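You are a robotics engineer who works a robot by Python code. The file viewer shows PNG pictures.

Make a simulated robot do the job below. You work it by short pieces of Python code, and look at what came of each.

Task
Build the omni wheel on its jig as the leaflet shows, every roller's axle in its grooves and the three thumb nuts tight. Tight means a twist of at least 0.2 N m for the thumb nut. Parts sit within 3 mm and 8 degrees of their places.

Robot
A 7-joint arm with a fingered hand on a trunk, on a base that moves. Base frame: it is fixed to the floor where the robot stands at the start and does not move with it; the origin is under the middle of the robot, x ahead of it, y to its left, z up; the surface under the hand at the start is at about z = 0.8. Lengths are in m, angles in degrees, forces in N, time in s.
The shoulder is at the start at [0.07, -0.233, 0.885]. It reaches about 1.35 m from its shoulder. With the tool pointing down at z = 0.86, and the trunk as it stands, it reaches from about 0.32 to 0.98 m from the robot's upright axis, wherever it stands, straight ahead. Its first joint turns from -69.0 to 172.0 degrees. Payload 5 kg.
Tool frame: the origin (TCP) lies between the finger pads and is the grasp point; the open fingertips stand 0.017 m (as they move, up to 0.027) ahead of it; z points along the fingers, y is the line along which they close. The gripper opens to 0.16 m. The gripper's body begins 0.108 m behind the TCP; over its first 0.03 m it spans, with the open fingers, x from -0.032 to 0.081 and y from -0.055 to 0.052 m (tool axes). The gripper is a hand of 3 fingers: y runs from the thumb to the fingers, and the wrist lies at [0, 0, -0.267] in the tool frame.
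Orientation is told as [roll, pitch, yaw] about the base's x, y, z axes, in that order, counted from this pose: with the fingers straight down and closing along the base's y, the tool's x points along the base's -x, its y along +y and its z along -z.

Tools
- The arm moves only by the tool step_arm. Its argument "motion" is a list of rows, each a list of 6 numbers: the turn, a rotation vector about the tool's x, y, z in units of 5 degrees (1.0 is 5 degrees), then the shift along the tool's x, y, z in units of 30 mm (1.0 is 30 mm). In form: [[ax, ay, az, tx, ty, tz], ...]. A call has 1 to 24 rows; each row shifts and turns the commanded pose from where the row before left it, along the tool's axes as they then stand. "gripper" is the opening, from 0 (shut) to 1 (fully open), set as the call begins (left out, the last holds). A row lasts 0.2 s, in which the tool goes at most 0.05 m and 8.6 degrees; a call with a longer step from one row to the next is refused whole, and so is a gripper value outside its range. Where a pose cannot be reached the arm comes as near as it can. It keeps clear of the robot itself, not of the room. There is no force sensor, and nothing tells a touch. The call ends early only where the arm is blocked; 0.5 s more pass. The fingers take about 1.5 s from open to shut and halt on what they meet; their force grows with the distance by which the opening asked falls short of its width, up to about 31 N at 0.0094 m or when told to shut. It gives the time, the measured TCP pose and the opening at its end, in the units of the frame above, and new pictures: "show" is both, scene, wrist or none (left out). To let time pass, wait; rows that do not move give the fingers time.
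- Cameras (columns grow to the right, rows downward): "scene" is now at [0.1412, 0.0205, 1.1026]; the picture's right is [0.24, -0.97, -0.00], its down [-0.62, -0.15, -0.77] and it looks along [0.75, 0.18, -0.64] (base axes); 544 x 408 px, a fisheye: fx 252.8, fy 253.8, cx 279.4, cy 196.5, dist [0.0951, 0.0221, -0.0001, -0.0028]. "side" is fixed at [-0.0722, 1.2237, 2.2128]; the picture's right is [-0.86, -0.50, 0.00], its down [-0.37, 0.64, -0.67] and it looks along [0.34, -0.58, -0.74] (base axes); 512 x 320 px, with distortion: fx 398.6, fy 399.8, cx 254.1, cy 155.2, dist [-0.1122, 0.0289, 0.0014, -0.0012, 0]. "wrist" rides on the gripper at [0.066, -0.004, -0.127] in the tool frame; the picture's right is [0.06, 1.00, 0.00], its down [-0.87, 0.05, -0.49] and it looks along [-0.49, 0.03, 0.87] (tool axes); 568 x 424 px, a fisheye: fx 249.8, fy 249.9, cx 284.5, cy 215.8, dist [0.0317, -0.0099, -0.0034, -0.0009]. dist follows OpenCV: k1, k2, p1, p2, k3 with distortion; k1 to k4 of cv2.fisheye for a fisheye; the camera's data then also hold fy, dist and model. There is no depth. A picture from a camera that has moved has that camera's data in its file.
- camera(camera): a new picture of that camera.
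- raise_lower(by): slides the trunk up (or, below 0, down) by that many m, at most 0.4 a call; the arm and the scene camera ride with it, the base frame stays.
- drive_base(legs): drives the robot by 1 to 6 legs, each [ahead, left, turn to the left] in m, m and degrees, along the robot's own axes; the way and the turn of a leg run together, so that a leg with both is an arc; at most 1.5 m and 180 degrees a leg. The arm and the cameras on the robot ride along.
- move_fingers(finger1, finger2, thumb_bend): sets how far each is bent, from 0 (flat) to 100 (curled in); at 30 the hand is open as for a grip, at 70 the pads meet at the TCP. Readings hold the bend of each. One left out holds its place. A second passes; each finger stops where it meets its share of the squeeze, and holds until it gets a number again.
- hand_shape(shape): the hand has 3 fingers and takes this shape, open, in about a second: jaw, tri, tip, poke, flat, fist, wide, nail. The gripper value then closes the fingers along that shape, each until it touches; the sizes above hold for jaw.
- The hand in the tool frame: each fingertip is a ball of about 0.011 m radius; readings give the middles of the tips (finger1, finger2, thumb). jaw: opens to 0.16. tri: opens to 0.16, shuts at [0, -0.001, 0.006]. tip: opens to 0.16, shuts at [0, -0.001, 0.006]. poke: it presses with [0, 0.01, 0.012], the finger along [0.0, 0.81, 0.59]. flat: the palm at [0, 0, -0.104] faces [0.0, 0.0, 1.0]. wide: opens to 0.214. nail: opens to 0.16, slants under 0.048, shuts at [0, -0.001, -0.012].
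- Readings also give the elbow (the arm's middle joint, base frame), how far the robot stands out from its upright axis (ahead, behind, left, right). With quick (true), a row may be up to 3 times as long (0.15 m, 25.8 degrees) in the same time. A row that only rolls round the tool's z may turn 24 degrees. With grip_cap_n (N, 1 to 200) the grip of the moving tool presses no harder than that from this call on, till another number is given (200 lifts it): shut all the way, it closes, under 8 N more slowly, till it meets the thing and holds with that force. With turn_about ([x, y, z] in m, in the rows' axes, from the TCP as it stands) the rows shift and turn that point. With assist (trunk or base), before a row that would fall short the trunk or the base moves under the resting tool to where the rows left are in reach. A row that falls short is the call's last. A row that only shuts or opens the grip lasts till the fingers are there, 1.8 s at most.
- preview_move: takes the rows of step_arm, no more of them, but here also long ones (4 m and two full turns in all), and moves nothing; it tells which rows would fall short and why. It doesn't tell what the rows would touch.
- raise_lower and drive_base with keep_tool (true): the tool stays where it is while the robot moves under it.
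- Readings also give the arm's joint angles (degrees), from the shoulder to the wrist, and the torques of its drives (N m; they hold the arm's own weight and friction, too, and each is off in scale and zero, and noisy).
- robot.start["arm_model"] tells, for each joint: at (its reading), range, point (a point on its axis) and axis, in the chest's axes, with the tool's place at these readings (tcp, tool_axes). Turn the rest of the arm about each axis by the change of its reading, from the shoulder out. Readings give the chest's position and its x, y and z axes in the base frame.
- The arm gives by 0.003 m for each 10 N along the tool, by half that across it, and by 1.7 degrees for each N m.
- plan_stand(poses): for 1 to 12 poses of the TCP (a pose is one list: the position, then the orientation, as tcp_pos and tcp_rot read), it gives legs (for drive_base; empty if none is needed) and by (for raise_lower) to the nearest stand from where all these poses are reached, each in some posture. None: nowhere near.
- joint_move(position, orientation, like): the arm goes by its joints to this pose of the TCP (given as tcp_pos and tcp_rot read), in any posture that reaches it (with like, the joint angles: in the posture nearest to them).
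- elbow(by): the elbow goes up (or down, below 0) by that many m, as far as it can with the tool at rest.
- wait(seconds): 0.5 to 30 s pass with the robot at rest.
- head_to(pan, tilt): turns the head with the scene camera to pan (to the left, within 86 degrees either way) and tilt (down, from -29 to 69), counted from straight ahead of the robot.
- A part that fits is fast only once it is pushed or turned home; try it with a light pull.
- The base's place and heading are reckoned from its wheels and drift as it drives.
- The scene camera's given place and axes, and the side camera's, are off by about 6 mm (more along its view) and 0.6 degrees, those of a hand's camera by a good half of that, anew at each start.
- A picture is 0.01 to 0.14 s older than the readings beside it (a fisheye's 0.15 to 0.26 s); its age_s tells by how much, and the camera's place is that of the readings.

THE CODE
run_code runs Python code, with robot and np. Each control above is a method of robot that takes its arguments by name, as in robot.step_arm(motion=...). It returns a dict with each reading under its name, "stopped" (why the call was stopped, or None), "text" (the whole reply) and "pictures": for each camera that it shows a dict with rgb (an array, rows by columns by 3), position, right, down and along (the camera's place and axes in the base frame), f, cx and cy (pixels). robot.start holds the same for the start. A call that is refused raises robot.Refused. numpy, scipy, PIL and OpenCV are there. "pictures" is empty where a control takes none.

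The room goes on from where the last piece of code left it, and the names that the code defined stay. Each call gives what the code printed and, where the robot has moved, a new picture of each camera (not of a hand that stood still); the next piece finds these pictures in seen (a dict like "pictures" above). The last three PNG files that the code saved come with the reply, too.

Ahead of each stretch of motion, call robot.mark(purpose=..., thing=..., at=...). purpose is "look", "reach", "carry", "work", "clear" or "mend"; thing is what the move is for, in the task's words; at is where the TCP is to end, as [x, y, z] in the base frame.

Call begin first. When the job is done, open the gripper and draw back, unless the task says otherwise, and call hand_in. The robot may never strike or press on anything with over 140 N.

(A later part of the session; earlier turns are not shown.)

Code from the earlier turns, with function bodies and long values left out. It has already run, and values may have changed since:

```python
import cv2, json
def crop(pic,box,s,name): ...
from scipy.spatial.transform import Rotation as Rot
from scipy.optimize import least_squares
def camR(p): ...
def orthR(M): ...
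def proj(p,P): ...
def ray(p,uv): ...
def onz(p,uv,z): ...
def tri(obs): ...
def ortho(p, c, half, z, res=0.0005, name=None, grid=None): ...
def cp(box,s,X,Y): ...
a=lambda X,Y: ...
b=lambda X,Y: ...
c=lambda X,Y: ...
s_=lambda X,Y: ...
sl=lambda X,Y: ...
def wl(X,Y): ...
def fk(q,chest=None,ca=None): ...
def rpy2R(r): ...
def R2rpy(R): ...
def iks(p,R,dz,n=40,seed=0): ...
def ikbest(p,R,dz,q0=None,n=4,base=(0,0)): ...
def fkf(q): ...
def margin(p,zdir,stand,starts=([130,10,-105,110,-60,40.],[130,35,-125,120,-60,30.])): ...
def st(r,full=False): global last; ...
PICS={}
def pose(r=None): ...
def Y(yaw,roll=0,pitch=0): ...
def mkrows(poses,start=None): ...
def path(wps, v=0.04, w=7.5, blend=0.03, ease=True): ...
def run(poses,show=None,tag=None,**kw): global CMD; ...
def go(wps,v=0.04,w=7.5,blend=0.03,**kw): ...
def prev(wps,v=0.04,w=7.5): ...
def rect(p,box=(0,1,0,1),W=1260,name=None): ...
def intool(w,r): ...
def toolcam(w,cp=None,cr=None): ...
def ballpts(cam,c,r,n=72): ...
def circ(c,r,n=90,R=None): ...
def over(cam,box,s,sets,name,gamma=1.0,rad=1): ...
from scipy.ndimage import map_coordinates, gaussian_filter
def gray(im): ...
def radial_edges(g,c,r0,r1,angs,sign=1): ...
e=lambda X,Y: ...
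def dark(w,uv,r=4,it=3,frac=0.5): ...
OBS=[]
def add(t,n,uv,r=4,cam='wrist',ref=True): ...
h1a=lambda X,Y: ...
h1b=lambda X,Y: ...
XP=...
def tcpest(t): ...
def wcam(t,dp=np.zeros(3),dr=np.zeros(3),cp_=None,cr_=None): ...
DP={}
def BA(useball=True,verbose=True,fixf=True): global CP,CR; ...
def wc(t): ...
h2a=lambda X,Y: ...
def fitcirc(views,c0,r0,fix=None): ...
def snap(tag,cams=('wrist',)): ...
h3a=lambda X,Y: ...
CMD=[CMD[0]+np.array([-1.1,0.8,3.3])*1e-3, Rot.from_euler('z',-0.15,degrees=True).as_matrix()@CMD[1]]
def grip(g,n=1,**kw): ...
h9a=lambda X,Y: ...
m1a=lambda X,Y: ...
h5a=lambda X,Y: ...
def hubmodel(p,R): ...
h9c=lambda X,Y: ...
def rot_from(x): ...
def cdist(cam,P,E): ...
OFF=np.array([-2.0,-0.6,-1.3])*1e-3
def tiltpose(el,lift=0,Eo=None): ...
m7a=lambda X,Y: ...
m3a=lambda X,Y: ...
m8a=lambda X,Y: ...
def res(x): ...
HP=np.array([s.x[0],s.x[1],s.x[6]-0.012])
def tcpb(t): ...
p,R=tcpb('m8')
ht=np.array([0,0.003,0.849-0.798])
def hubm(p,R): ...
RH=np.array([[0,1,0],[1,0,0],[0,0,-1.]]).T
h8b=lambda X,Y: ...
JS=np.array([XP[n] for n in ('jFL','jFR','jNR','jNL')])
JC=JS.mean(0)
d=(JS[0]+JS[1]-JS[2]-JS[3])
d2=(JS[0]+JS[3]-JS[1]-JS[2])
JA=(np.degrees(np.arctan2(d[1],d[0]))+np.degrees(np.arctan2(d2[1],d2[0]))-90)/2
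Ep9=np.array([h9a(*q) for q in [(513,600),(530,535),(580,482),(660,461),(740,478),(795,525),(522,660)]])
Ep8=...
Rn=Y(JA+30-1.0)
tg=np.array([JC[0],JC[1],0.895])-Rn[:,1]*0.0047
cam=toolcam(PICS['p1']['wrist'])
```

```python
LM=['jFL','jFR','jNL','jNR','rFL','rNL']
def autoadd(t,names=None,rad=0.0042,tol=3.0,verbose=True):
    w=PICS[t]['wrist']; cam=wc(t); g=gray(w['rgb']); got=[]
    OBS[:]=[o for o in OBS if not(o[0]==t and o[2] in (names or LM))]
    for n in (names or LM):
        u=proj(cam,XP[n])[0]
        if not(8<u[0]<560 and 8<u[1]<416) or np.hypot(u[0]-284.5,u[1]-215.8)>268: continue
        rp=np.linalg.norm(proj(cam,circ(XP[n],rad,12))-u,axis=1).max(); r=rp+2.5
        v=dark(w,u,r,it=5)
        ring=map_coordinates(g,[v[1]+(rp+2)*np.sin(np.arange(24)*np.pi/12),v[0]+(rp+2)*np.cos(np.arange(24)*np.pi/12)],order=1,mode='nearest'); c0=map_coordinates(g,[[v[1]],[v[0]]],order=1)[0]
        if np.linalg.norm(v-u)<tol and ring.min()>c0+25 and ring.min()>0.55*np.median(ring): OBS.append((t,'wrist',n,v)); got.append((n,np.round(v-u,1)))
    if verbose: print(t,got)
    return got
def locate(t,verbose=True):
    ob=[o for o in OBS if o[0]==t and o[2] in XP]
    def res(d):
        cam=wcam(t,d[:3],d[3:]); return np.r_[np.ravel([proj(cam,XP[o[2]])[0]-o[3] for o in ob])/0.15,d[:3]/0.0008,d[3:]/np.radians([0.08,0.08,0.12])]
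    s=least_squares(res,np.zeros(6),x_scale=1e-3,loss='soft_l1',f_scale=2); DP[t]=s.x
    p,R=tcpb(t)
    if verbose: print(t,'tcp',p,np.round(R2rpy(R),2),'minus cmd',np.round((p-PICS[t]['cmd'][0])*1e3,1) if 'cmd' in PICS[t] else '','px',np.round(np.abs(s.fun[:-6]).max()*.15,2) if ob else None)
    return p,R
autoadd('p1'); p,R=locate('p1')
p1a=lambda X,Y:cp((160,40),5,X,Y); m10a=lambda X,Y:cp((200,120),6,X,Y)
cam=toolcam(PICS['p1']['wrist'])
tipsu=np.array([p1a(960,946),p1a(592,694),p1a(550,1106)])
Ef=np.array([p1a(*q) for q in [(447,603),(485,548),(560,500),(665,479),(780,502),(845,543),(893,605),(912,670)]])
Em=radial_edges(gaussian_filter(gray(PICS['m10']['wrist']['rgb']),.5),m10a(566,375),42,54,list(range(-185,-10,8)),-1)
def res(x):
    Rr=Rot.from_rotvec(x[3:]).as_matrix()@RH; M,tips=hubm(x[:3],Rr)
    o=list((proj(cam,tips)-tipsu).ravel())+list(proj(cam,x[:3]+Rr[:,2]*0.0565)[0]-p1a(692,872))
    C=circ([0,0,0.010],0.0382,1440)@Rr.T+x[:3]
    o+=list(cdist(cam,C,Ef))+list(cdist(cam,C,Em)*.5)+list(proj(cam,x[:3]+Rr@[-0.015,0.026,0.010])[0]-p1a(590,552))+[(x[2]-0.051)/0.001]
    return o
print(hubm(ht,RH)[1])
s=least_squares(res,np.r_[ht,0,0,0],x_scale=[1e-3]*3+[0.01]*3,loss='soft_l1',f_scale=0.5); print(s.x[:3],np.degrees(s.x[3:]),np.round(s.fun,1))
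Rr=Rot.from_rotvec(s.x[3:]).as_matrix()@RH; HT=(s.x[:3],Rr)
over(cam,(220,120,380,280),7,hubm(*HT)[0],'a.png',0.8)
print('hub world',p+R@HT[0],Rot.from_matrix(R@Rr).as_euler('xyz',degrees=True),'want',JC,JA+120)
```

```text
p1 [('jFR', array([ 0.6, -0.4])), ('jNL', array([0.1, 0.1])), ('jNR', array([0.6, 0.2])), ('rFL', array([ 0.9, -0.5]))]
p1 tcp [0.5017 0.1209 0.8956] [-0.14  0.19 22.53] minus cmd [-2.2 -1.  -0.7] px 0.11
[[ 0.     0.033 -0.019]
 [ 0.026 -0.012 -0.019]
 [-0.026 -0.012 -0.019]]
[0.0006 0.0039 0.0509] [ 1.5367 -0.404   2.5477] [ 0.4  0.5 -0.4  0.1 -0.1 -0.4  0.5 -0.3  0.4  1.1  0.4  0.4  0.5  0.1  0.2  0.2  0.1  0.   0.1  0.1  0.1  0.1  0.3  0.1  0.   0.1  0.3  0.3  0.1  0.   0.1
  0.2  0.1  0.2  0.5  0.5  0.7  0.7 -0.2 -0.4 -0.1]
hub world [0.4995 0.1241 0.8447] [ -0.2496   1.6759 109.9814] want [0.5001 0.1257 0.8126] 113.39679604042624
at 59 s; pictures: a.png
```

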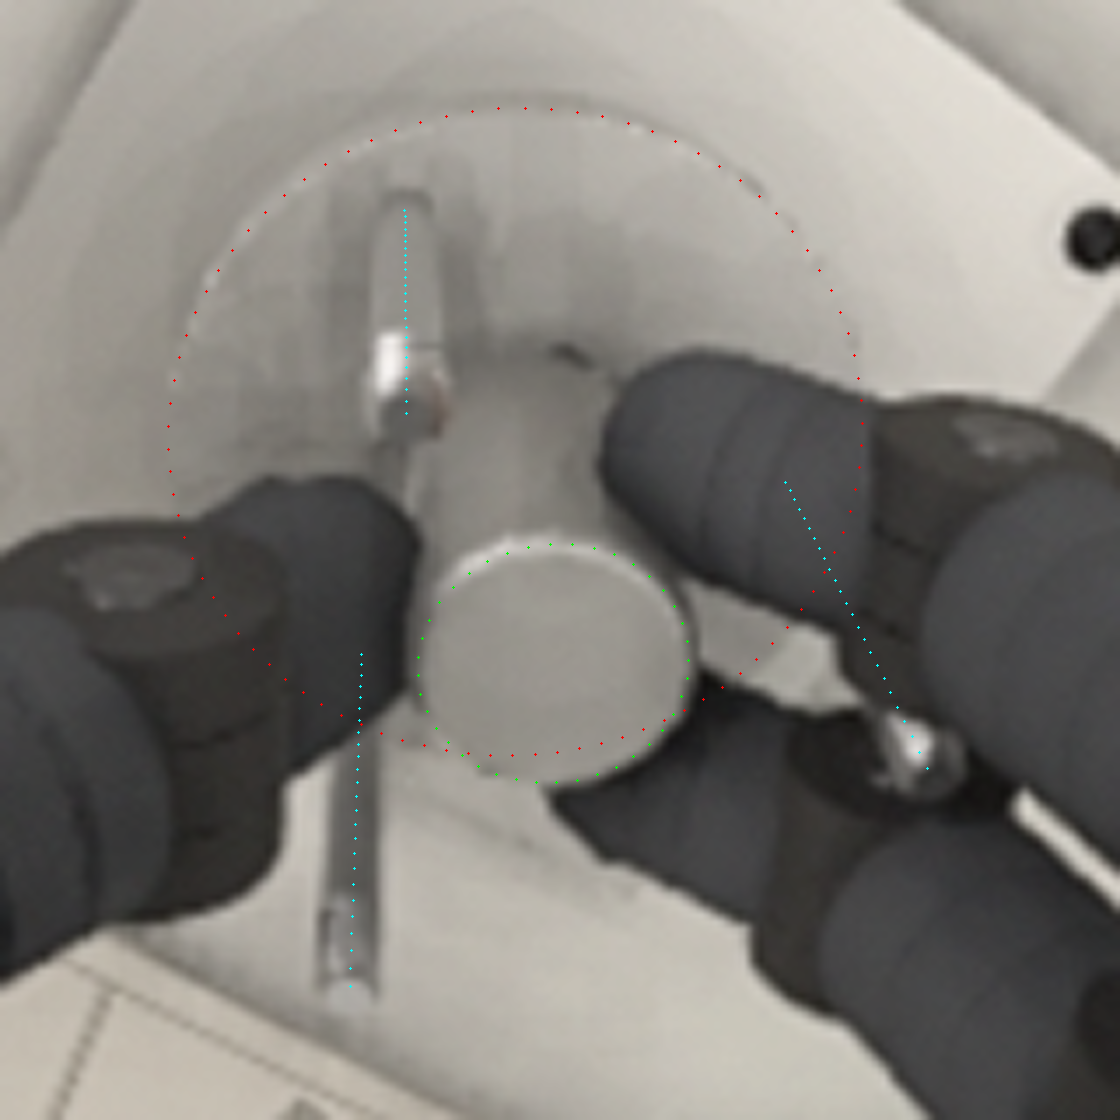

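```python
def Rz(a): return Rot.from_euler('z',a,degrees=True).as_matrix()
def toolfor(pw,Rw,HT):
    R=Rw@HT[1].T; return np.array(pw)-R@HT[0],R
def cmdfor(t,pd,Rd):
    # command that brings the true tool to pd,Rd, using the offset seen in picture t
    p,R=tcpb(t); c=PICS[t]['cmd']; return np.array(pd)-(p-c[0]),(R@c[1].T).T@Rd
JC[:2]=[0.5002,0.1258]
pd,Rd=toolfor([JC[0],JC[1],0.8365],Rz(JA+120),HT)
go([cmdfor('p1',pd,Rd)],v=0.005,w=2,tag='p2'); autoadd('p2'); p,R=locate('p2')
print('hub world',p+R@HT[0],Rot.from_matrix(R@HT[1]).as_euler('xyz',degrees=True))
over(toolcam(PICS['p2']['wrist']),(220,120,380,280),7,hubm(*HT)[0],'a.png',0.8);
```

```text
t 60.3 pos [0.5035, 0.122, 0.8867] rot [1.9, 0.1, 25.9] w 0.0136 stopped None q [90.9, 33.2, -115.1, 117.6, -66.3, -9.7, 55.9]
   err mm [-2.  -0.5 -1.3] deg [0.23 0.04 0.08]
p2 tcp est [0.5038 0.1214 0.8869] minus cmd mm [-1.8 -1.  -1.1] deg [0.21 0.   0.09]
p2 [('jFR', array([0.4, 0.3])), ('jNL', array([-0.4,  0.3])), ('jNR', array([-0.8,  1. ])), ('rFL', array([0.9, 1.1]))]
p2 tcp [0.503  0.1214 0.8881] [ 1.73  0.12 25.74] minus cmd [-2.5 -1.1  0.1] px 0.36
hub world [0.5    0.1259 0.8373] [ -0.2442  -0.2    113.1889]
at 60 s; pictures: scene, wrist, side, a.png
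```

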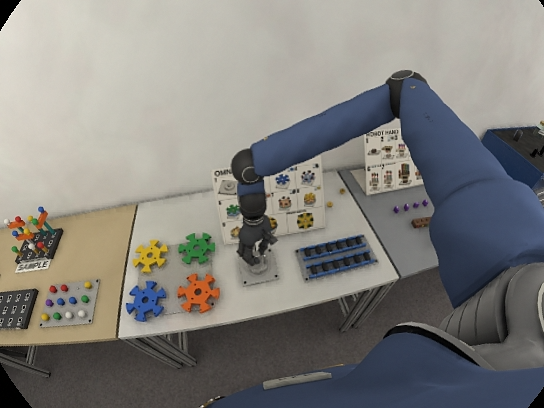

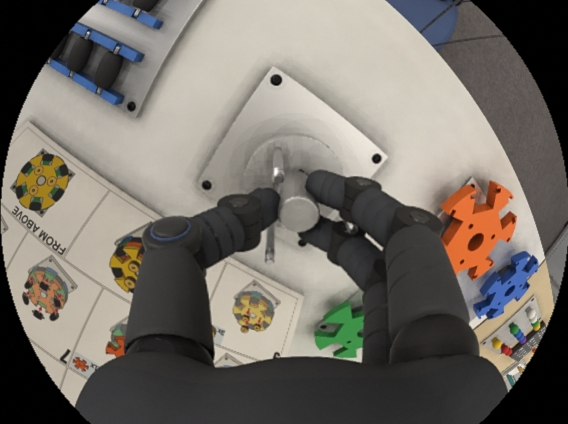

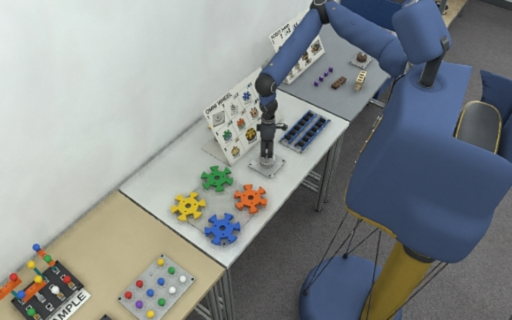

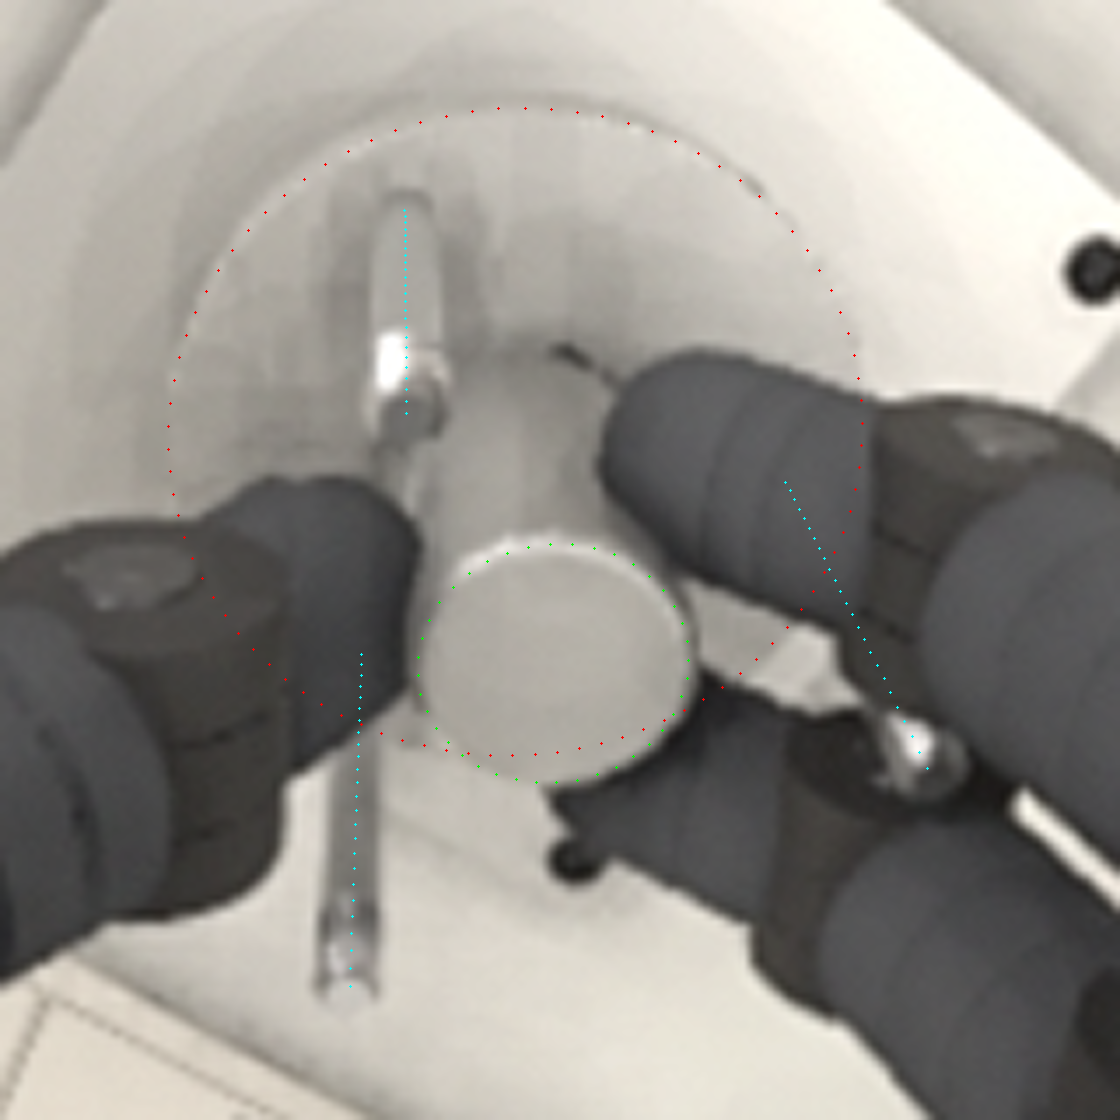

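```python
def rel(d,v=0.004,**kw): return go([(CMD[0]+np.array(d),CMD[1])],v=v,**kw)
rel([0,0,-0.009],tag='p3'); autoadd('p3'); p,R=locate('p3'); print('hub',p+R@HT[0],last['joint torques'])
if (p+R@HT[0])[2]<0.830:
    rel([0,0,-0.008],tag='p4'); autoadd('p4'); p,R=locate('p4'); print('hub',p+R@HT[0],last['joint torques'])
t=list(PICS)[-1]
over(toolcam(PICS[t]['wrist']),(220,120,380,280),7,hubm(*HT)[0],'a.png',0.8);
```

```text
t 61.4 pos [0.5025, 0.1223, 0.8777] rot [1.9, 0.0, 25.9] w 0.0136 stopped None q [90.2, 33.1, -115.2, 117.1, -65.9, -10.3, 55.5]
   err mm [-3.  -0.2 -1.3] deg [ 0.28 -0.05  0.08]
p3 tcp est [0.5032 0.123  0.8783] minus cmd mm [-2.3  0.5 -0.7] deg [ 0.23 -0.04  0.07]
p3 [('jFL', array([ 0.7, -0.3])), ('jFR', array([ 1.6, -0. ])), ('jNL', array([0.6, 0.7])), ('jNR', array([1.6, 1. ])), ('rFL', array([ 1.9, -0.1]))]
p3 tcp [0.5031 0.1218 0.8795] [ 1.82  0.01 26.02] minus cmd [-2.4 -0.7  0.5] px 0.14
hub [0.5001 0.1264 0.8288] [43.96, 1.82, 22.29, 0.8, 0.58, 0.26, 0.23]
t 62.3 pos [0.5036, 0.1232, 0.872] rot [1.8, -0.1, 25.9] w 0.0138 stopped None q [89.7, 33.1, -115.3, 116.8, -65.7, -10.7, 55.2]
   err mm [-1.9  0.7  1. ] deg [ 0.23 -0.18  0.08]
p4 tcp est [0.5036 0.1225 0.8721] minus cmd mm [-1.9  0.1  1.1] deg [ 0.21 -0.23  0.08]
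p4 [('jFL', array([ 0. , -0.1])), ('jFR', array([0.8, 0. ])), ('jNL', array([-0.2,  0.6])), ('jNR', array([0.7, 1. ])), ('rFL', array([ 1.3, -0.1]))]
p4 tcp [0.5032 0.1219 0.8732] [ 1.73 -0.1  26.05] minus cmd [-2.3 -0.5  2.2] px 0.14
hub [0.5004 0.1266 0.8225] [37.35, 0.08, 18.18, 0.58, 0.35, 1.06, 0.14]
at 62 s; pictures: scene, wrist, side, a.png
```

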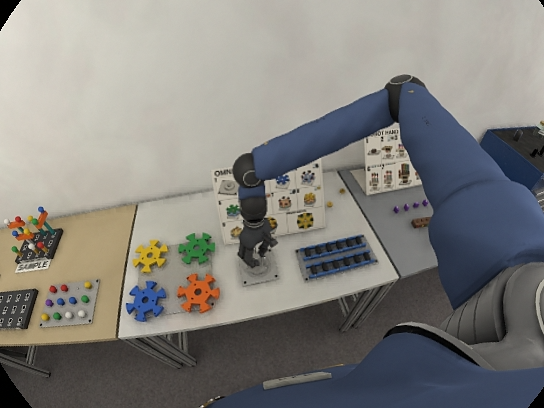

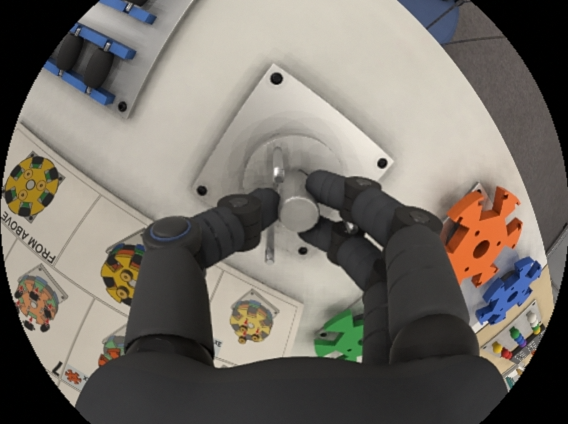

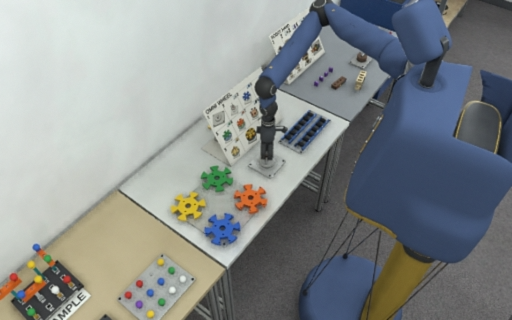

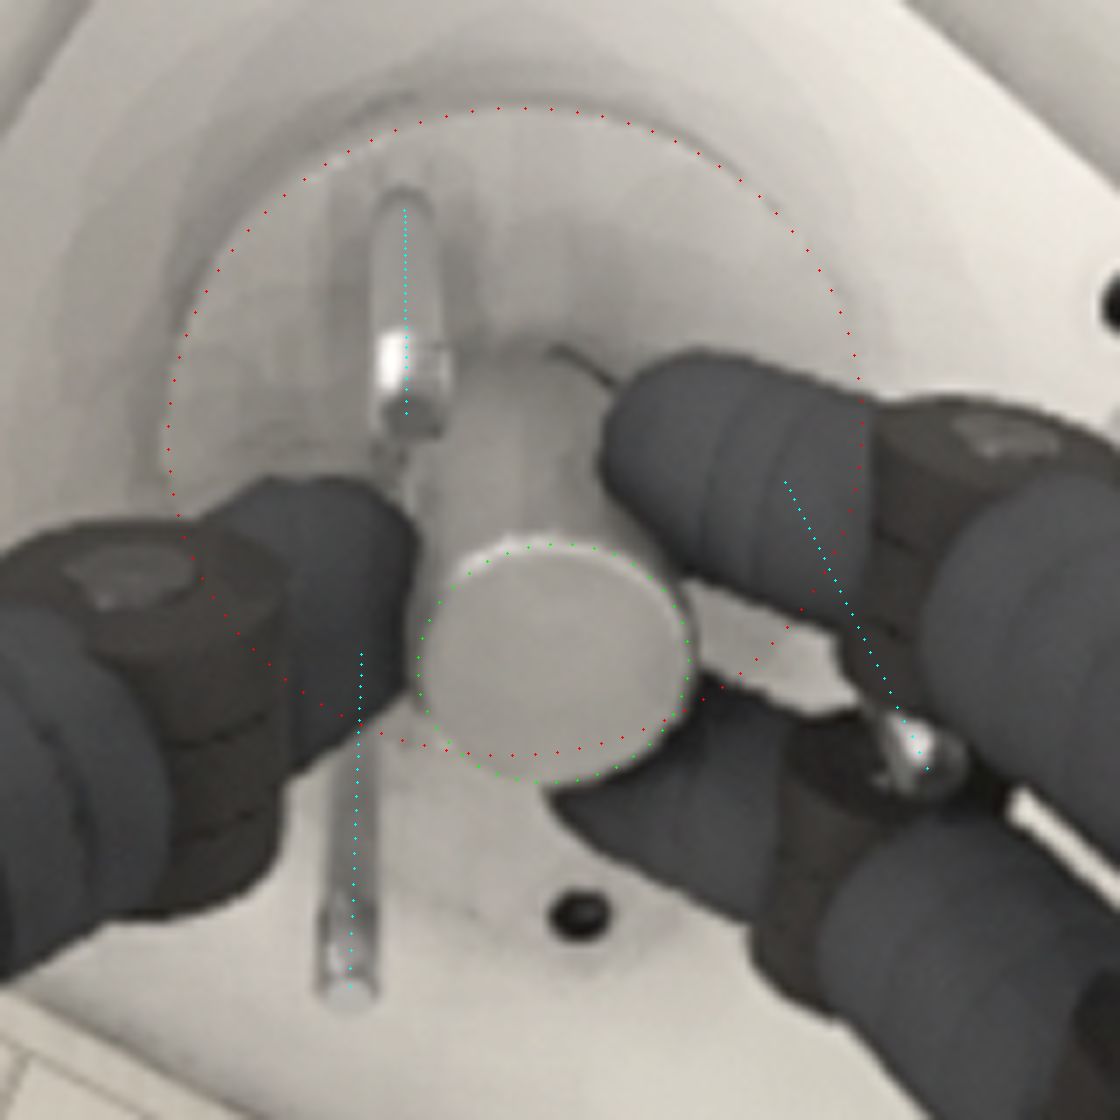

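```python
for t in ('m9','m10','m5','m4','m2'): autoadd(t)
BA(verbose=False)
ortho(wc('s1'),(0.56,0.44),(0.2,0.2),0.832,0.0003,'a.png',0.02)
crop(PICS['p4']['wrist'],(430,170,560,340),7,'b.png')
crop(PICS['h9']['wrist'],(380,0,568,250),5,'c.png')
```

```text
m9 [('jFR', array([-0.3, -0.4])), ('jNL', array([-0.6,  0.3])), ('jNR', array([-0.3,  0.4])), ('rNL', array([0.6, 0.6]))]
m10 [('jNL', array([0.3, 0.4])), ('jNR', array([0.4, 0.1])), ('rNL', array([ 0.4, -0.4]))]
m5 [('jFL', array([-1.4, -1.1])), ('jNL', array([-1.2, -0.9])), ('rFL', array([-0.5, -1. ])), ('rNL', array([-0.3,  0. ]))]
m4 [('jFR', array([0.6, 0.3])), ('rNL', array([0.9, 0.6]))]
m2 [('jFL', array([ 0.1, -0.2])), ('jFR', array([ 0.6, -0.2])), ('jNL', array([0.2, 0. ])), ('rFL', array([1. , 0.1])), ('rNL', array([0.8, 0.4]))]
cam off mm [ 6.2 -3.5 -9.1] +- [0.3 0.3 0.5] rot [0.   0.1  0.01] +- [0.06 0.06 0.06] r [0.0101 0.0117] cost 69.5
at 62 s; pictures: a.png, b.png, c.png
```

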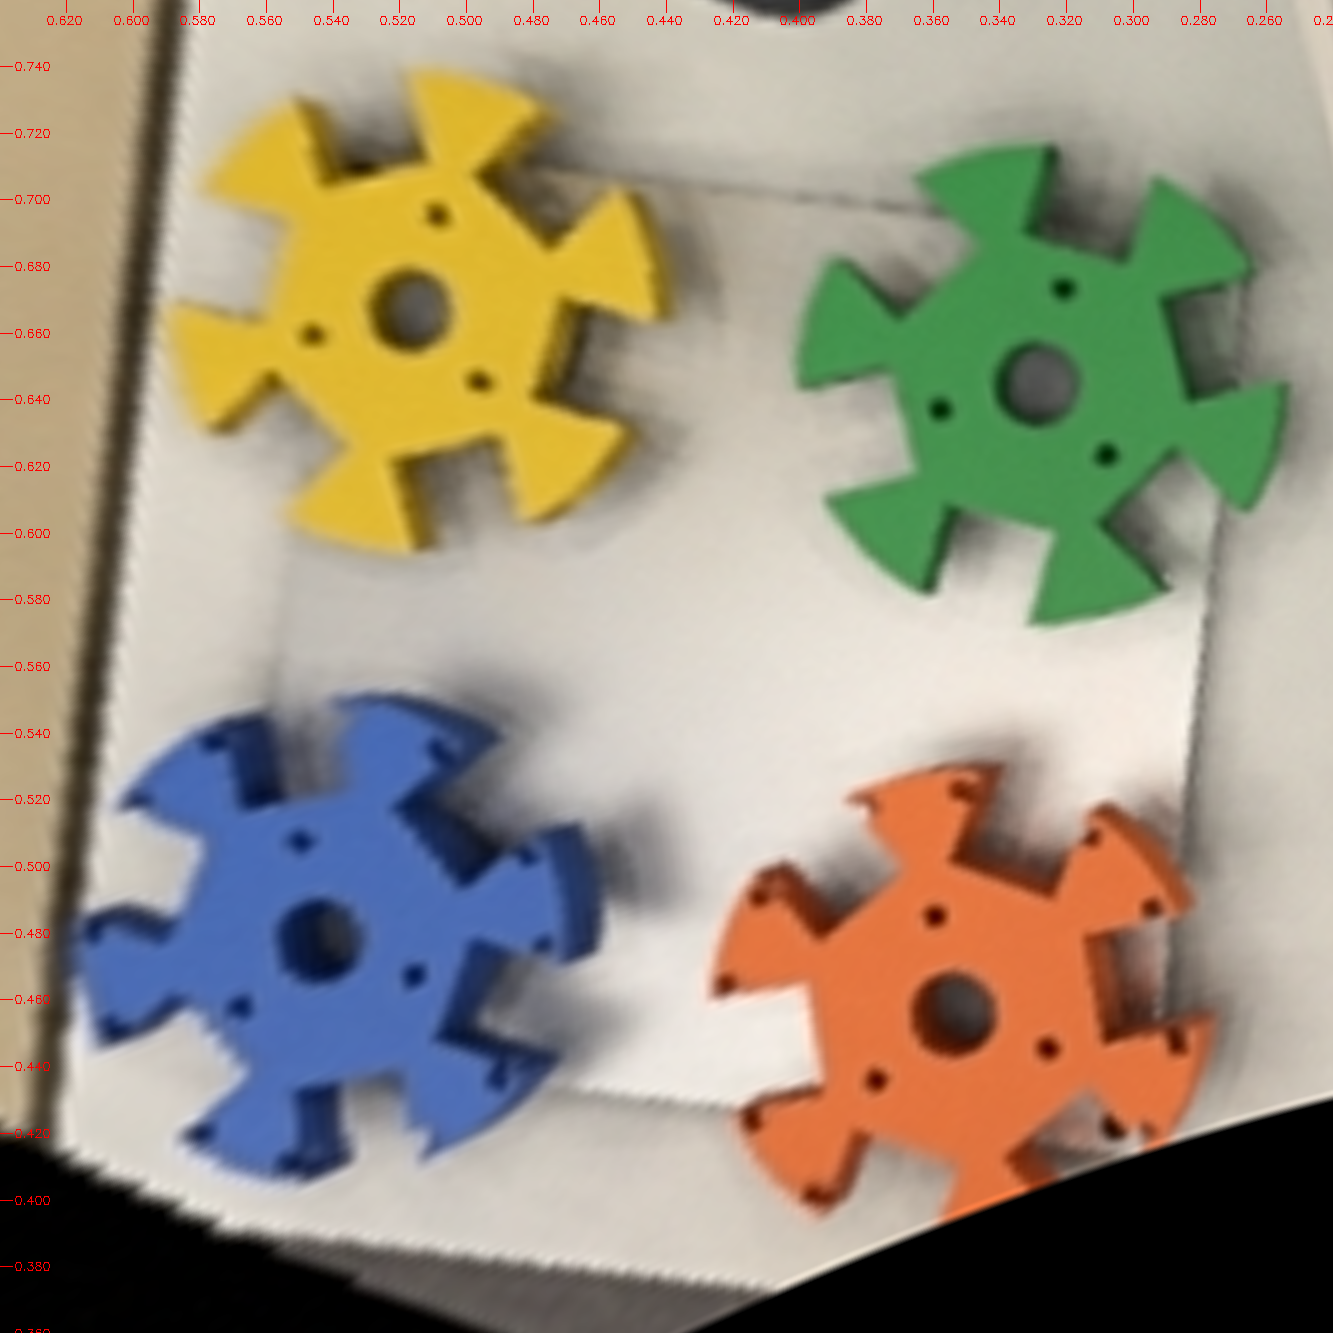

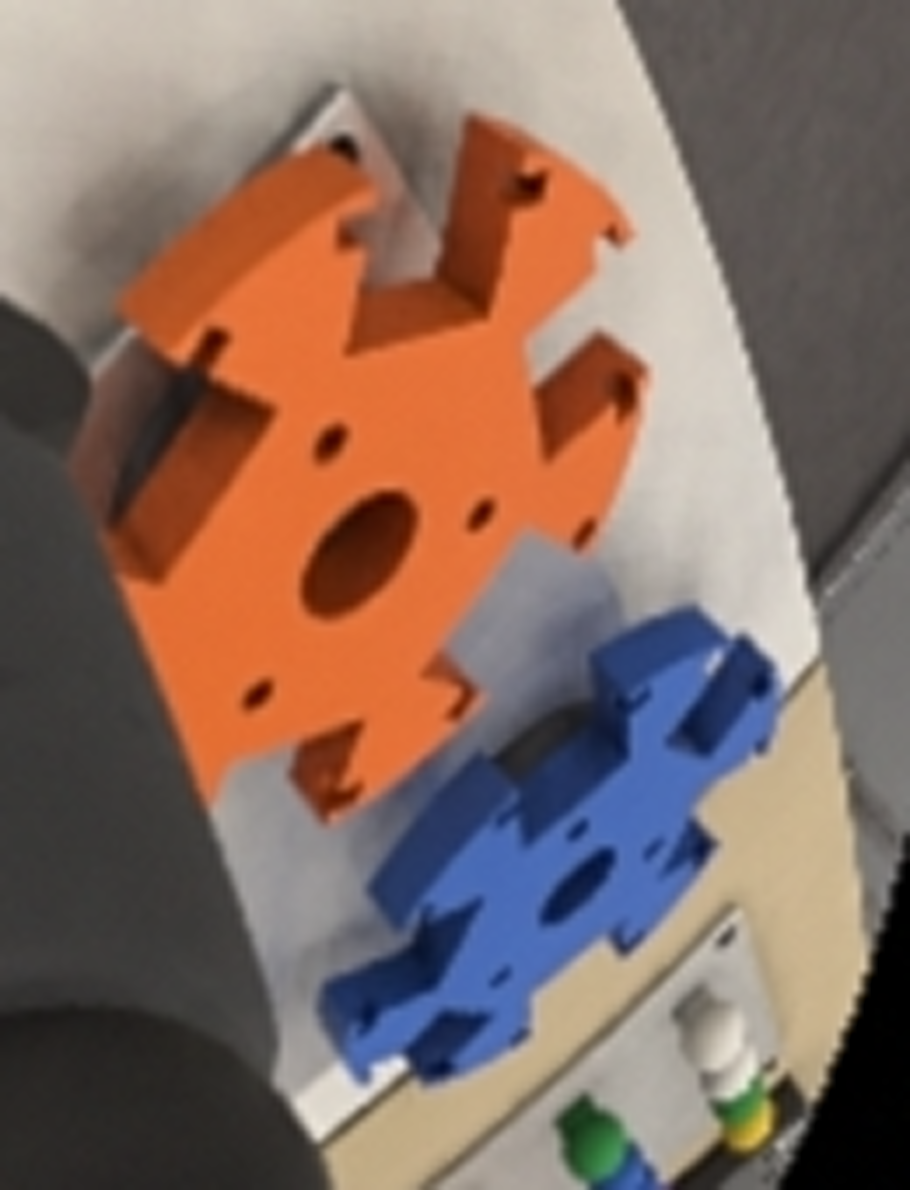

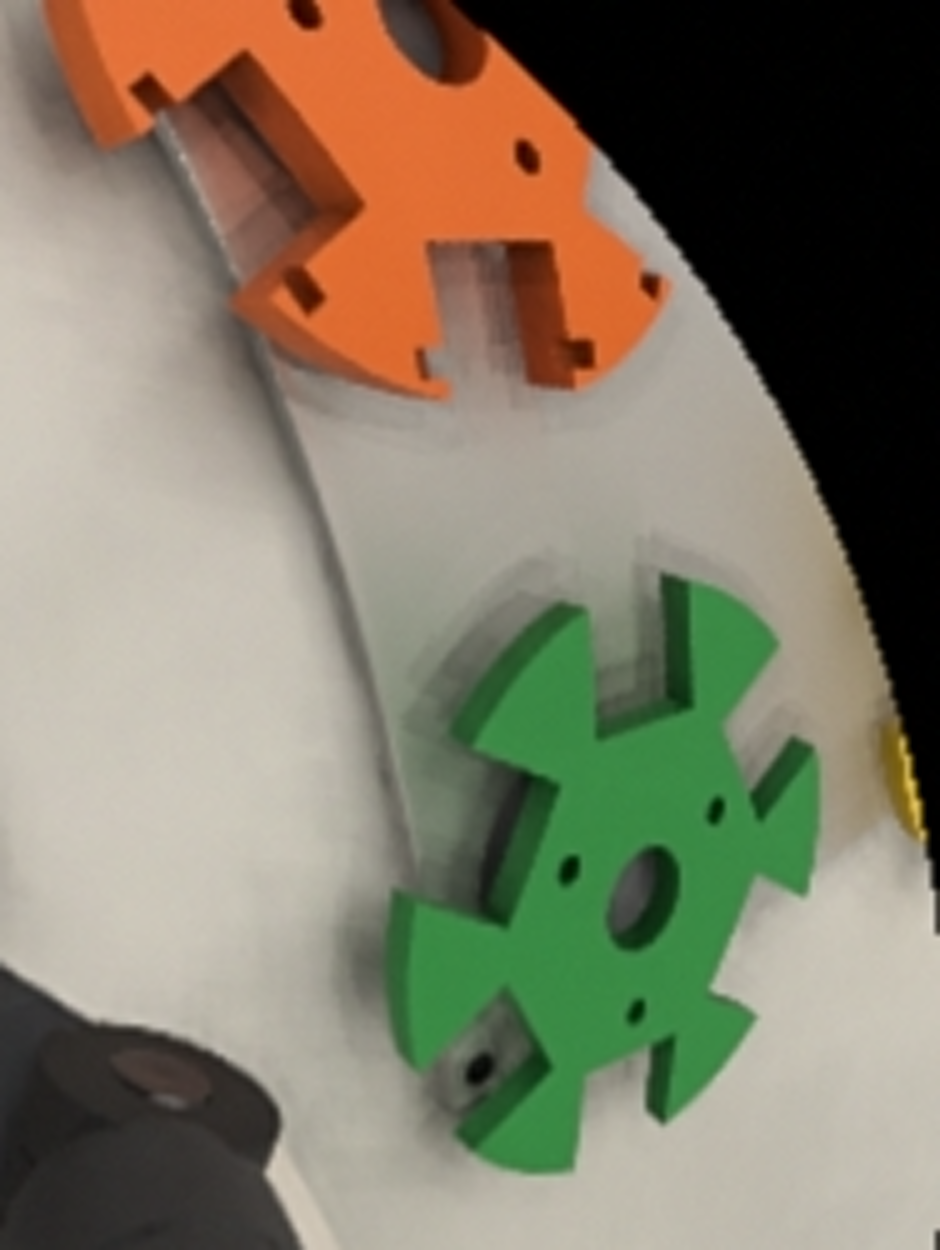

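```python
def plate_outline(d,ha,n=1):
    Ro,hw,ri,rh,rc,rs=d[:6]; P=[];N=[]
    for k in range(6):
        R2=Rz(60*k)[:2,:2]; p=[];nn=[]
        for y in np.linspace(-0.75,0.75,6*n)*hw: p.append([ri,y]);nn.append([1,0])
        for sg in (1,-1):
            for x in np.linspace(ri+0.003,0.057,4*n): p.append([x,sg*hw]);nn.append([0,-sg])
        for a in np.radians(np.linspace(18,42,8*n)): p.append([Ro*np.cos(a),Ro*np.sin(a)]);nn.append([np.cos(a),np.sin(a)])
        P+=list(np.array(p)@R2.T);N+=list(np.array(nn)@R2.T)
    for a in np.radians(np.arange(0,360,15/n)): P.append([rc*np.cos(a),rc*np.sin(a)]);N.append([-np.cos(a),-np.sin(a)])
    for k in range(3):
        b=np.radians(ha+120*k)
        for a in np.radians(np.arange(0,360,45/n)): P.append([rh*np.cos(b)+rs*np.cos(a),rh*np.sin(b)+rs*np.sin(a)]);N.append([-np.cos(a),-np.sin(a)])
    P=np.array(P);N=np.array(N); return np.c_[P,0*P[:,0]],np.c_[N,0*N[:,0]]
def lin(im): return (im.astype(float)/255)
def colmask(rgb,col):
    h=cv2.cvtColor(rgb,cv2.COLOR_RGB2HSV); H,S_,V=[h[...,i].astype(int) for i in range(3)]
    lo,hi={'blue':(100,120),'green':(55,80),'orange':(4,15),'yellow':(18,30)}[col]
    return (H>=lo)&(H<=hi)&(S_>95)&(V>60)
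def find_edges(cam,P,N,col,rng=3.0,minc=0.06):
    im=lin(cam['rgb']); u=proj(cam,P); n=proj(cam,P+N*0.0003)-u
    T_=np.cross(N,P*0+[0,0,1.]) if False else None
    n/=np.linalg.norm(n,axis=1)[:,None]
    return u,n
def edge_search(cam,P,N,Tn,col,rng):
    # returns observed edge points, image normals, ok
    u=proj(cam,P); t=proj(cam,P+Tn*0.0003)-u; t/=np.linalg.norm(t,axis=1)[:,None]
    n=np.c_[-t[:,1],t[:,0]]; n*=np.sign(((proj(cam,P+N*0.0003)-u)*n).sum(1))[:,None]
    s=np.arange(-rng-2,rng+2.01,0.2); Q=u[:,None]+s[None,:,None]*n[:,None]
    im=lin(cam['rgb']); v=np.stack([map_coordinates(im[...,k],[Q[...,1],Q[...,0]],order=3,mode='nearest') for k in range(3)],-1)
    m=colmask(cam['rgb'],col).astype(float); mi=map_coordinates(m,[Q[...,1],Q[...,0]],order=1,mode='constant')
    g=np.linalg.norm(np.gradient(v,axis=1),axis=2)*5
    ins=np.roll(mi,9,axis=1); sc_=g*(ins>0.9)*np.exp(-0.5*(s/(rng*0.8))**2); sc_[:,:10]=0; sc_[:,-10:]=0
    k=sc_.argmax(1); i=np.arange(len(k)); k=np.clip(k,4,len(s)-5)
    idx=k[:,None]+np.arange(-4,5); wv=np.maximum(g[i[:,None],idx]-0.6*g[i,k][:,None],0); ss=(wv*s[idx]).sum(1)/np.maximum(wv.sum(1),1e-9)
    outv=v[i,np.clip(k+9,0,len(s)-1)]
    ok=(sc_[i,k]>0.04)&(u[:,0]>3)&(u[:,0]<564)&(u[:,1]>3)&(u[:,1]<420)&(np.hypot(u[:,0]-284.5,u[:,1]-215.8)<276)
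    fing=cv2.dilate(cv2.morphologyEx(((cam['rgb'].max(2)<75)&(np.ptp(cam['rgb'].astype(int),axis=2)<16)).astype(np.uint8),cv2.MORPH_OPEN,np.ones((13,13))),np.ones((7,7)))
    e=u+ss[:,None]*n; ok&=map_coordinates(fing.astype(float),[e[:,1],e[:,0]],order=0,mode='nearest')<0.5
    return e,n,ok
PD=np.array([0.075,0.018,0.0445,0.030,0.0125,0.003]); HAS={'blue':0,'green':0,'orange':30,'yellow':30}
def fitplate(cams,col,p,R,free='xyza',dims=False,rngs=(4,2.5,1.5,1.5),prior=None):
    p=np.array(p,float);R=R.copy();d=PD.copy()
    mask=np.array([c in free for c in 'xyzrpa']+[dims]*6)
    for rng in rngs:
        P,N=plate_outline(d,HAS[col]); Tn=np.cross([0,0,1.],N)
        E=[edge_search(c_,P@R.T+p,N@R.T,Tn@R.T,col,rng) for c_ in cams]
        def un(x):
            z=np.zeros(12); z[mask]=x; return p+z[:3],Rot.from_rotvec(z[3:6]).as_matrix()@R,d+z[6:]
        def res(x):
            pp,RR,dd=un(x); P,_=plate_outline(dd,HAS[col]); W=P@RR.T+pp
            o=np.concatenate([((proj(c_,W)-e)*n).sum(1)[ok] for c_,(e,n,ok) in zip(cams,E)])
            return o
        s=least_squares(res,np.zeros(mask.sum()),x_scale=1e-3,loss='cauchy',f_scale=0.4); p,R,d=un(s.x)
    sd_=np.sqrt(np.diag(np.linalg.inv(s.jac.T@s.jac)))*0.3
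    print(col,'p',p,'rpy',np.round(Rot.from_matrix(R).as_euler('xyz',degrees=True),2),'n',len(s.fun),'med px',round(np.median(np.abs(s.fun)),2),'sd',np.round(sd_[:6]*1e3,2),('dims',d) if dims else '')
    return p,R,d
def showplate(cam,col,p,R,name,s=5,extra=[]):
    P,_=plate_outline(PD,HAS[col],2); W=P@R.T+p; u=proj(cam,W); x0,y0=np.maximum(u.min(0)-12,0).astype(int); x1,y1=np.minimum(u.max(0)+12,[568,424]).astype(int)
    s=min(s,max(2,int(1400/max(x1-x0,y1-y0))))
    over(cam,(x0,y0,x1,y1),s,[W]+extra,name)
def o2w(X,Yp): return np.array([0.76-(Yp+.5)*0.0003,0.64-(X+.5)*0.0003])
PL={}
for col,c_,h_,z in [('blue',(320,940),(301,842),0.835),('green',(1038,383),(1064,289),0.83),('orange',(954,1014),(935,916),0.835),('yellow',(410,309),(438,214),0.83)]:
    c0=o2w(*c_);d_=o2w(*h_)-c0; cam=wc('s1'); c0=onz(cam,proj(cam,[c0[0],c0[1],0.832]),z)[0]
    PL[col]=(c0,Rz(np.degrees(np.arctan2(d_[1],d_[0]))-HAS[col]))
for col,ts in [('orange',['s1','p1','p2','p3','p4','m8','m9','h9']),('green',['s1','h9']),('blue',['s1','p1','p2','p3','p4']),('yellow',['s1'])]:
    p,R,d=fitplate([wc(t) for t in ts],col,*PL[col],free='xyza' if len(ts)>1 else 'xya',dims=len(ts)>1); PL[col]=(p,R)
showplate(wc('p2'),'orange',*PL['orange'],'a.png',9);showplate(wc('h9'),'green',*PL['green'],'b.png',9);showplate(wc('s1'),'blue',*PL['blue'],'c.png',9)
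```

```text
orange p [0.4564 0.3522 0.8361] rpy [  0.    0.  -19.7] n 1110 med px 0.17 sd [0.03 0.1  0.07 0.71 0.06 0.04] ('dims', array([0.0729, 0.0167, 0.0422, 0.03  , 0.0128, 0.0033]))
green p [0.6445 0.3298 0.8311] rpy [  0.     0.   -15.57] n 360 med px 0.18 sd [0.09 0.09 0.11 1.4  0.07 0.08] ('dims', array([0.0728, 0.0166, 0.042 , 0.0299, 0.0129, 0.0031]))
blue p [0.4786 0.5388 0.8377] rpy [ 0.    0.   10.39] n 874 med px 0.2 sd [0.06 0.19 0.09 1.66 0.11 0.09] ('dims', array([0.0728, 0.0165, 0.0423, 0.0302, 0.0124, 0.0034]))
yellow p [0.6669 0.5188 0.83  ] rpy [  0.     0.   -46.18] n 180 med px 0.51 sd [0.16 0.18 5.12]
at 62 s; pictures: a.png, b.png, c.png
```

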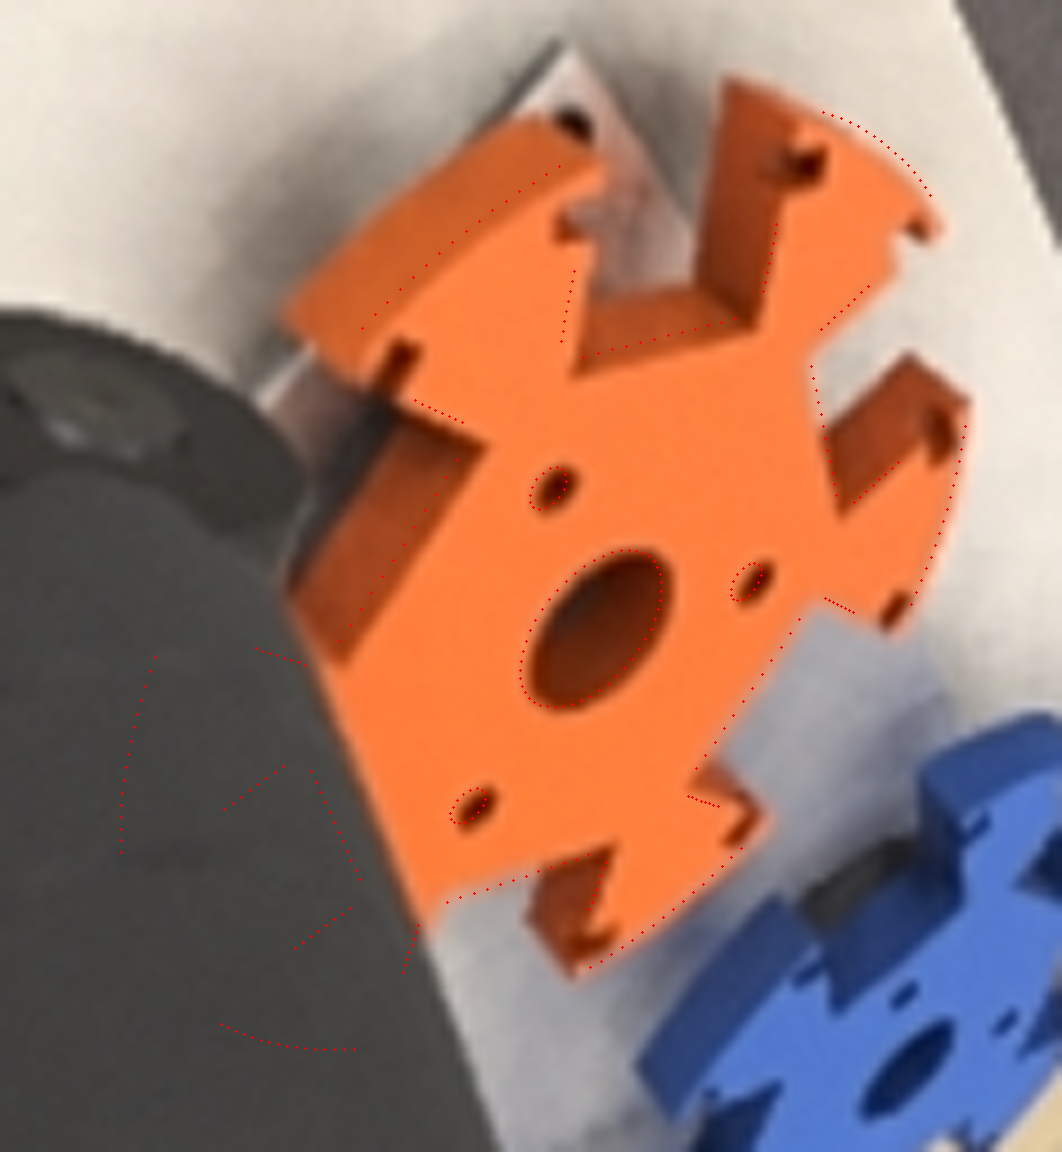

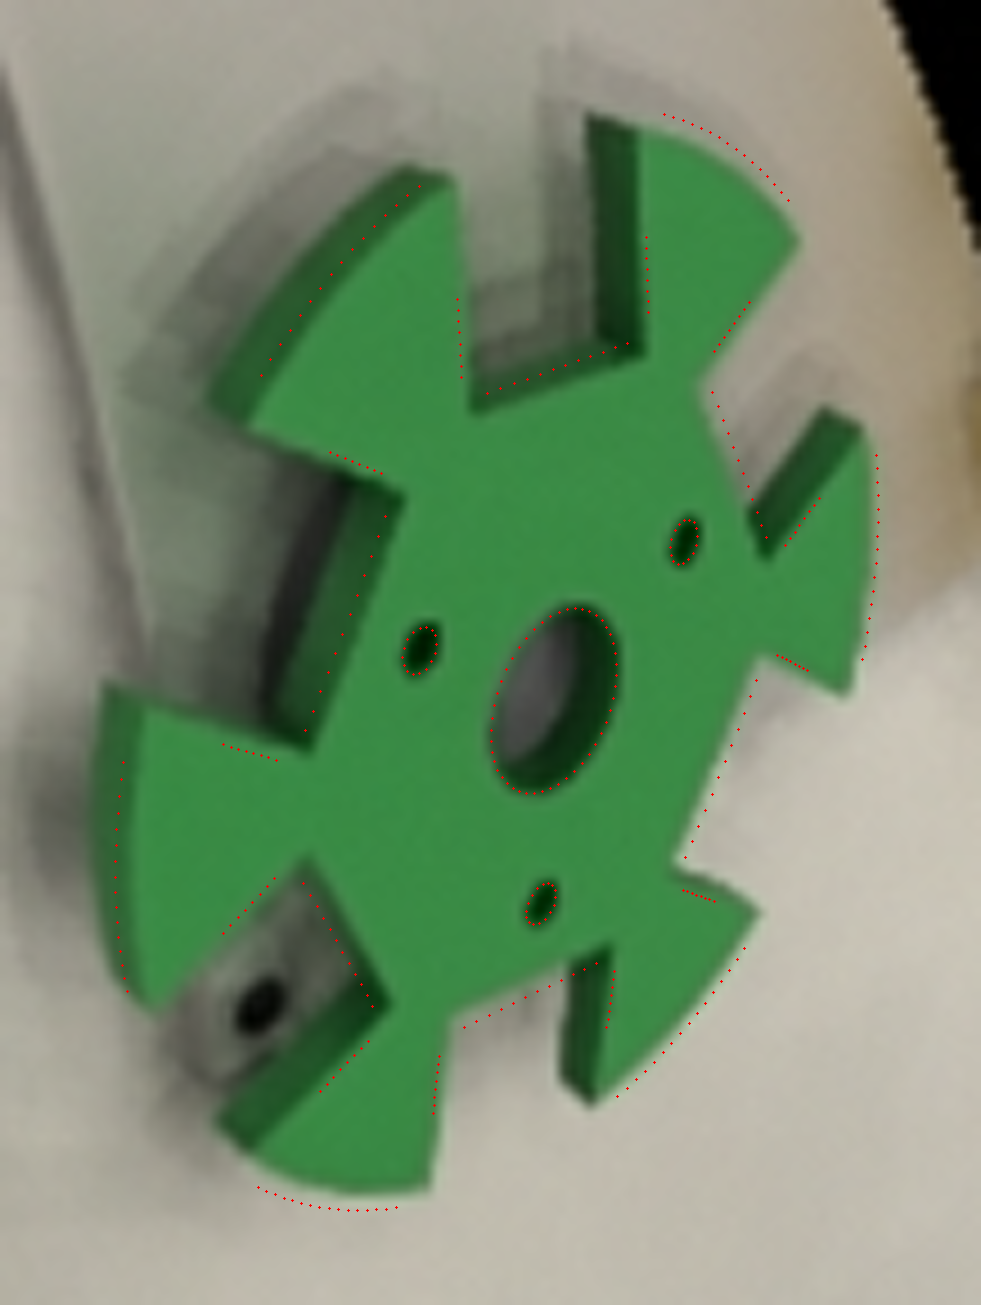

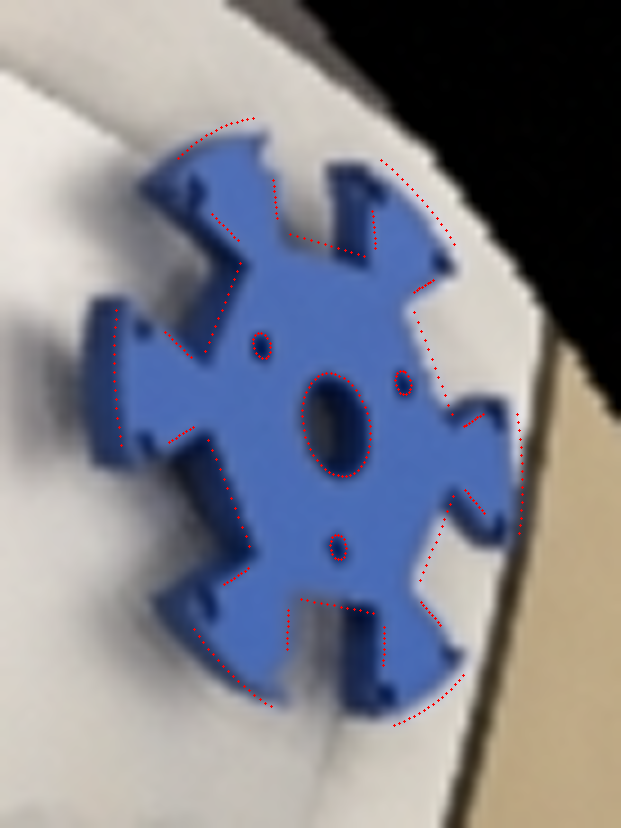

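```python
PD=np.array([0.0729,0.0166,0.0422,0.030,0.0128,0.0032])
for col,th,t,nm in (('orange',0.014,'p2','a.png'),('green',0.008,'h9','b.png')):
    p,R=PL[col]; P,_=plate_outline(PD,HAS[col],2); showplate(wc(t),col,p,R,nm,8,[P@R.T+p-[0,0,th]])
def release_path(wps,n=2,**kw):
    global CMD
    c0=[CMD[0].copy(),CMD[1].copy()]
    pre=[(c0[0]+np.array([0,0,0.0006*(i+1)]),c0[1]) for i in range(n)]
    CMD=[pre[-1][0],c0[1]]; ps=pre+path(wps,**kw); CMD=c0; return ps
robot.mark(purpose='clear',thing='hub',at=[0.503,0.125,0.935])
W=[(np.array([CMD[0][0],CMD[0][1],0.935]),CMD[1])]
run(release_path(W,v=0.03),gripper=1.0,tag='b0')
robot.mark(purpose='reach',thing='blue plate',at=[0.4786,0.5388,0.835])
W=[((0.48,0.50,0.935),Y(10.4)),((0.4805,0.540,0.885),Y(10.4))]
prev(W); go(W,v=0.045,blend=0.04,tag='b1')
autoadd('b0'); locate('b0')
p,R,d=fitplate([wc('b1')],'blue',*PL['blue']); showplate(wc('b1'),'blue',p,R,'c.png')
```

```text
t 65.6 pos [0.502, 0.1213, 0.9336] rot [1.9, 0.0, 25.9] w 0.1601 stopped None q [93.1, 34.1, -112.9, 119.8, -68.8, -7.4, 57.5]
   err mm [-3.5 -1.2 -1.4] deg [ 0.28 -0.05  0.08]
b0 tcp est [0.5029 0.1214 0.9338] minus cmd mm [-2.6 -1.1 -1.2] deg [ 0.25 -0.11  0.1 ]
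every row is in reach
fingertips at the last pose, as now bent (base frame): [[0.444, 0.626, 0.876], [0.474, 0.63, 0.876], [0.493, 0.448, 0.878]]
t 68.9 pos [0.4764, 0.539, 0.8832] rot [0.0, 0.0, 10.9] w 0.1601 stopped None q [86.7, -10.3, -110.1, 89.4, -70.5, -3.3, 88.8]
   err mm [-4.1 -1.  -1.8] deg [0.  0.  0.5]
b1 tcp est [0.4765 0.5392 0.8831] minus cmd mm [-4.  -0.8 -1.9] deg [0.03 0.01 0.52]
b0 [('jFL', array([-0.5,  0.9])), ('jFR', array([-0.9,  0.8])), ('jNL', array([-0.3,  0.6])), ('jNR', array([-0.8,  0.4])), ('rFL', array([-1.2,  0.6]))]
b0 tcp [0.5022 0.1217 0.9324] [ 1.89 -0.04 25.92] minus cmd [-3.4 -0.7 -2.6] px 0.07
blue p [0.4789 0.5408 0.8353] rpy [ 0.    0.   10.16] n 171 med px 0.14 sd [0.05 0.04 0.1  0.94]
at 69 s; pictures: scene, wrist, side, a.png, b.png, c.png
```

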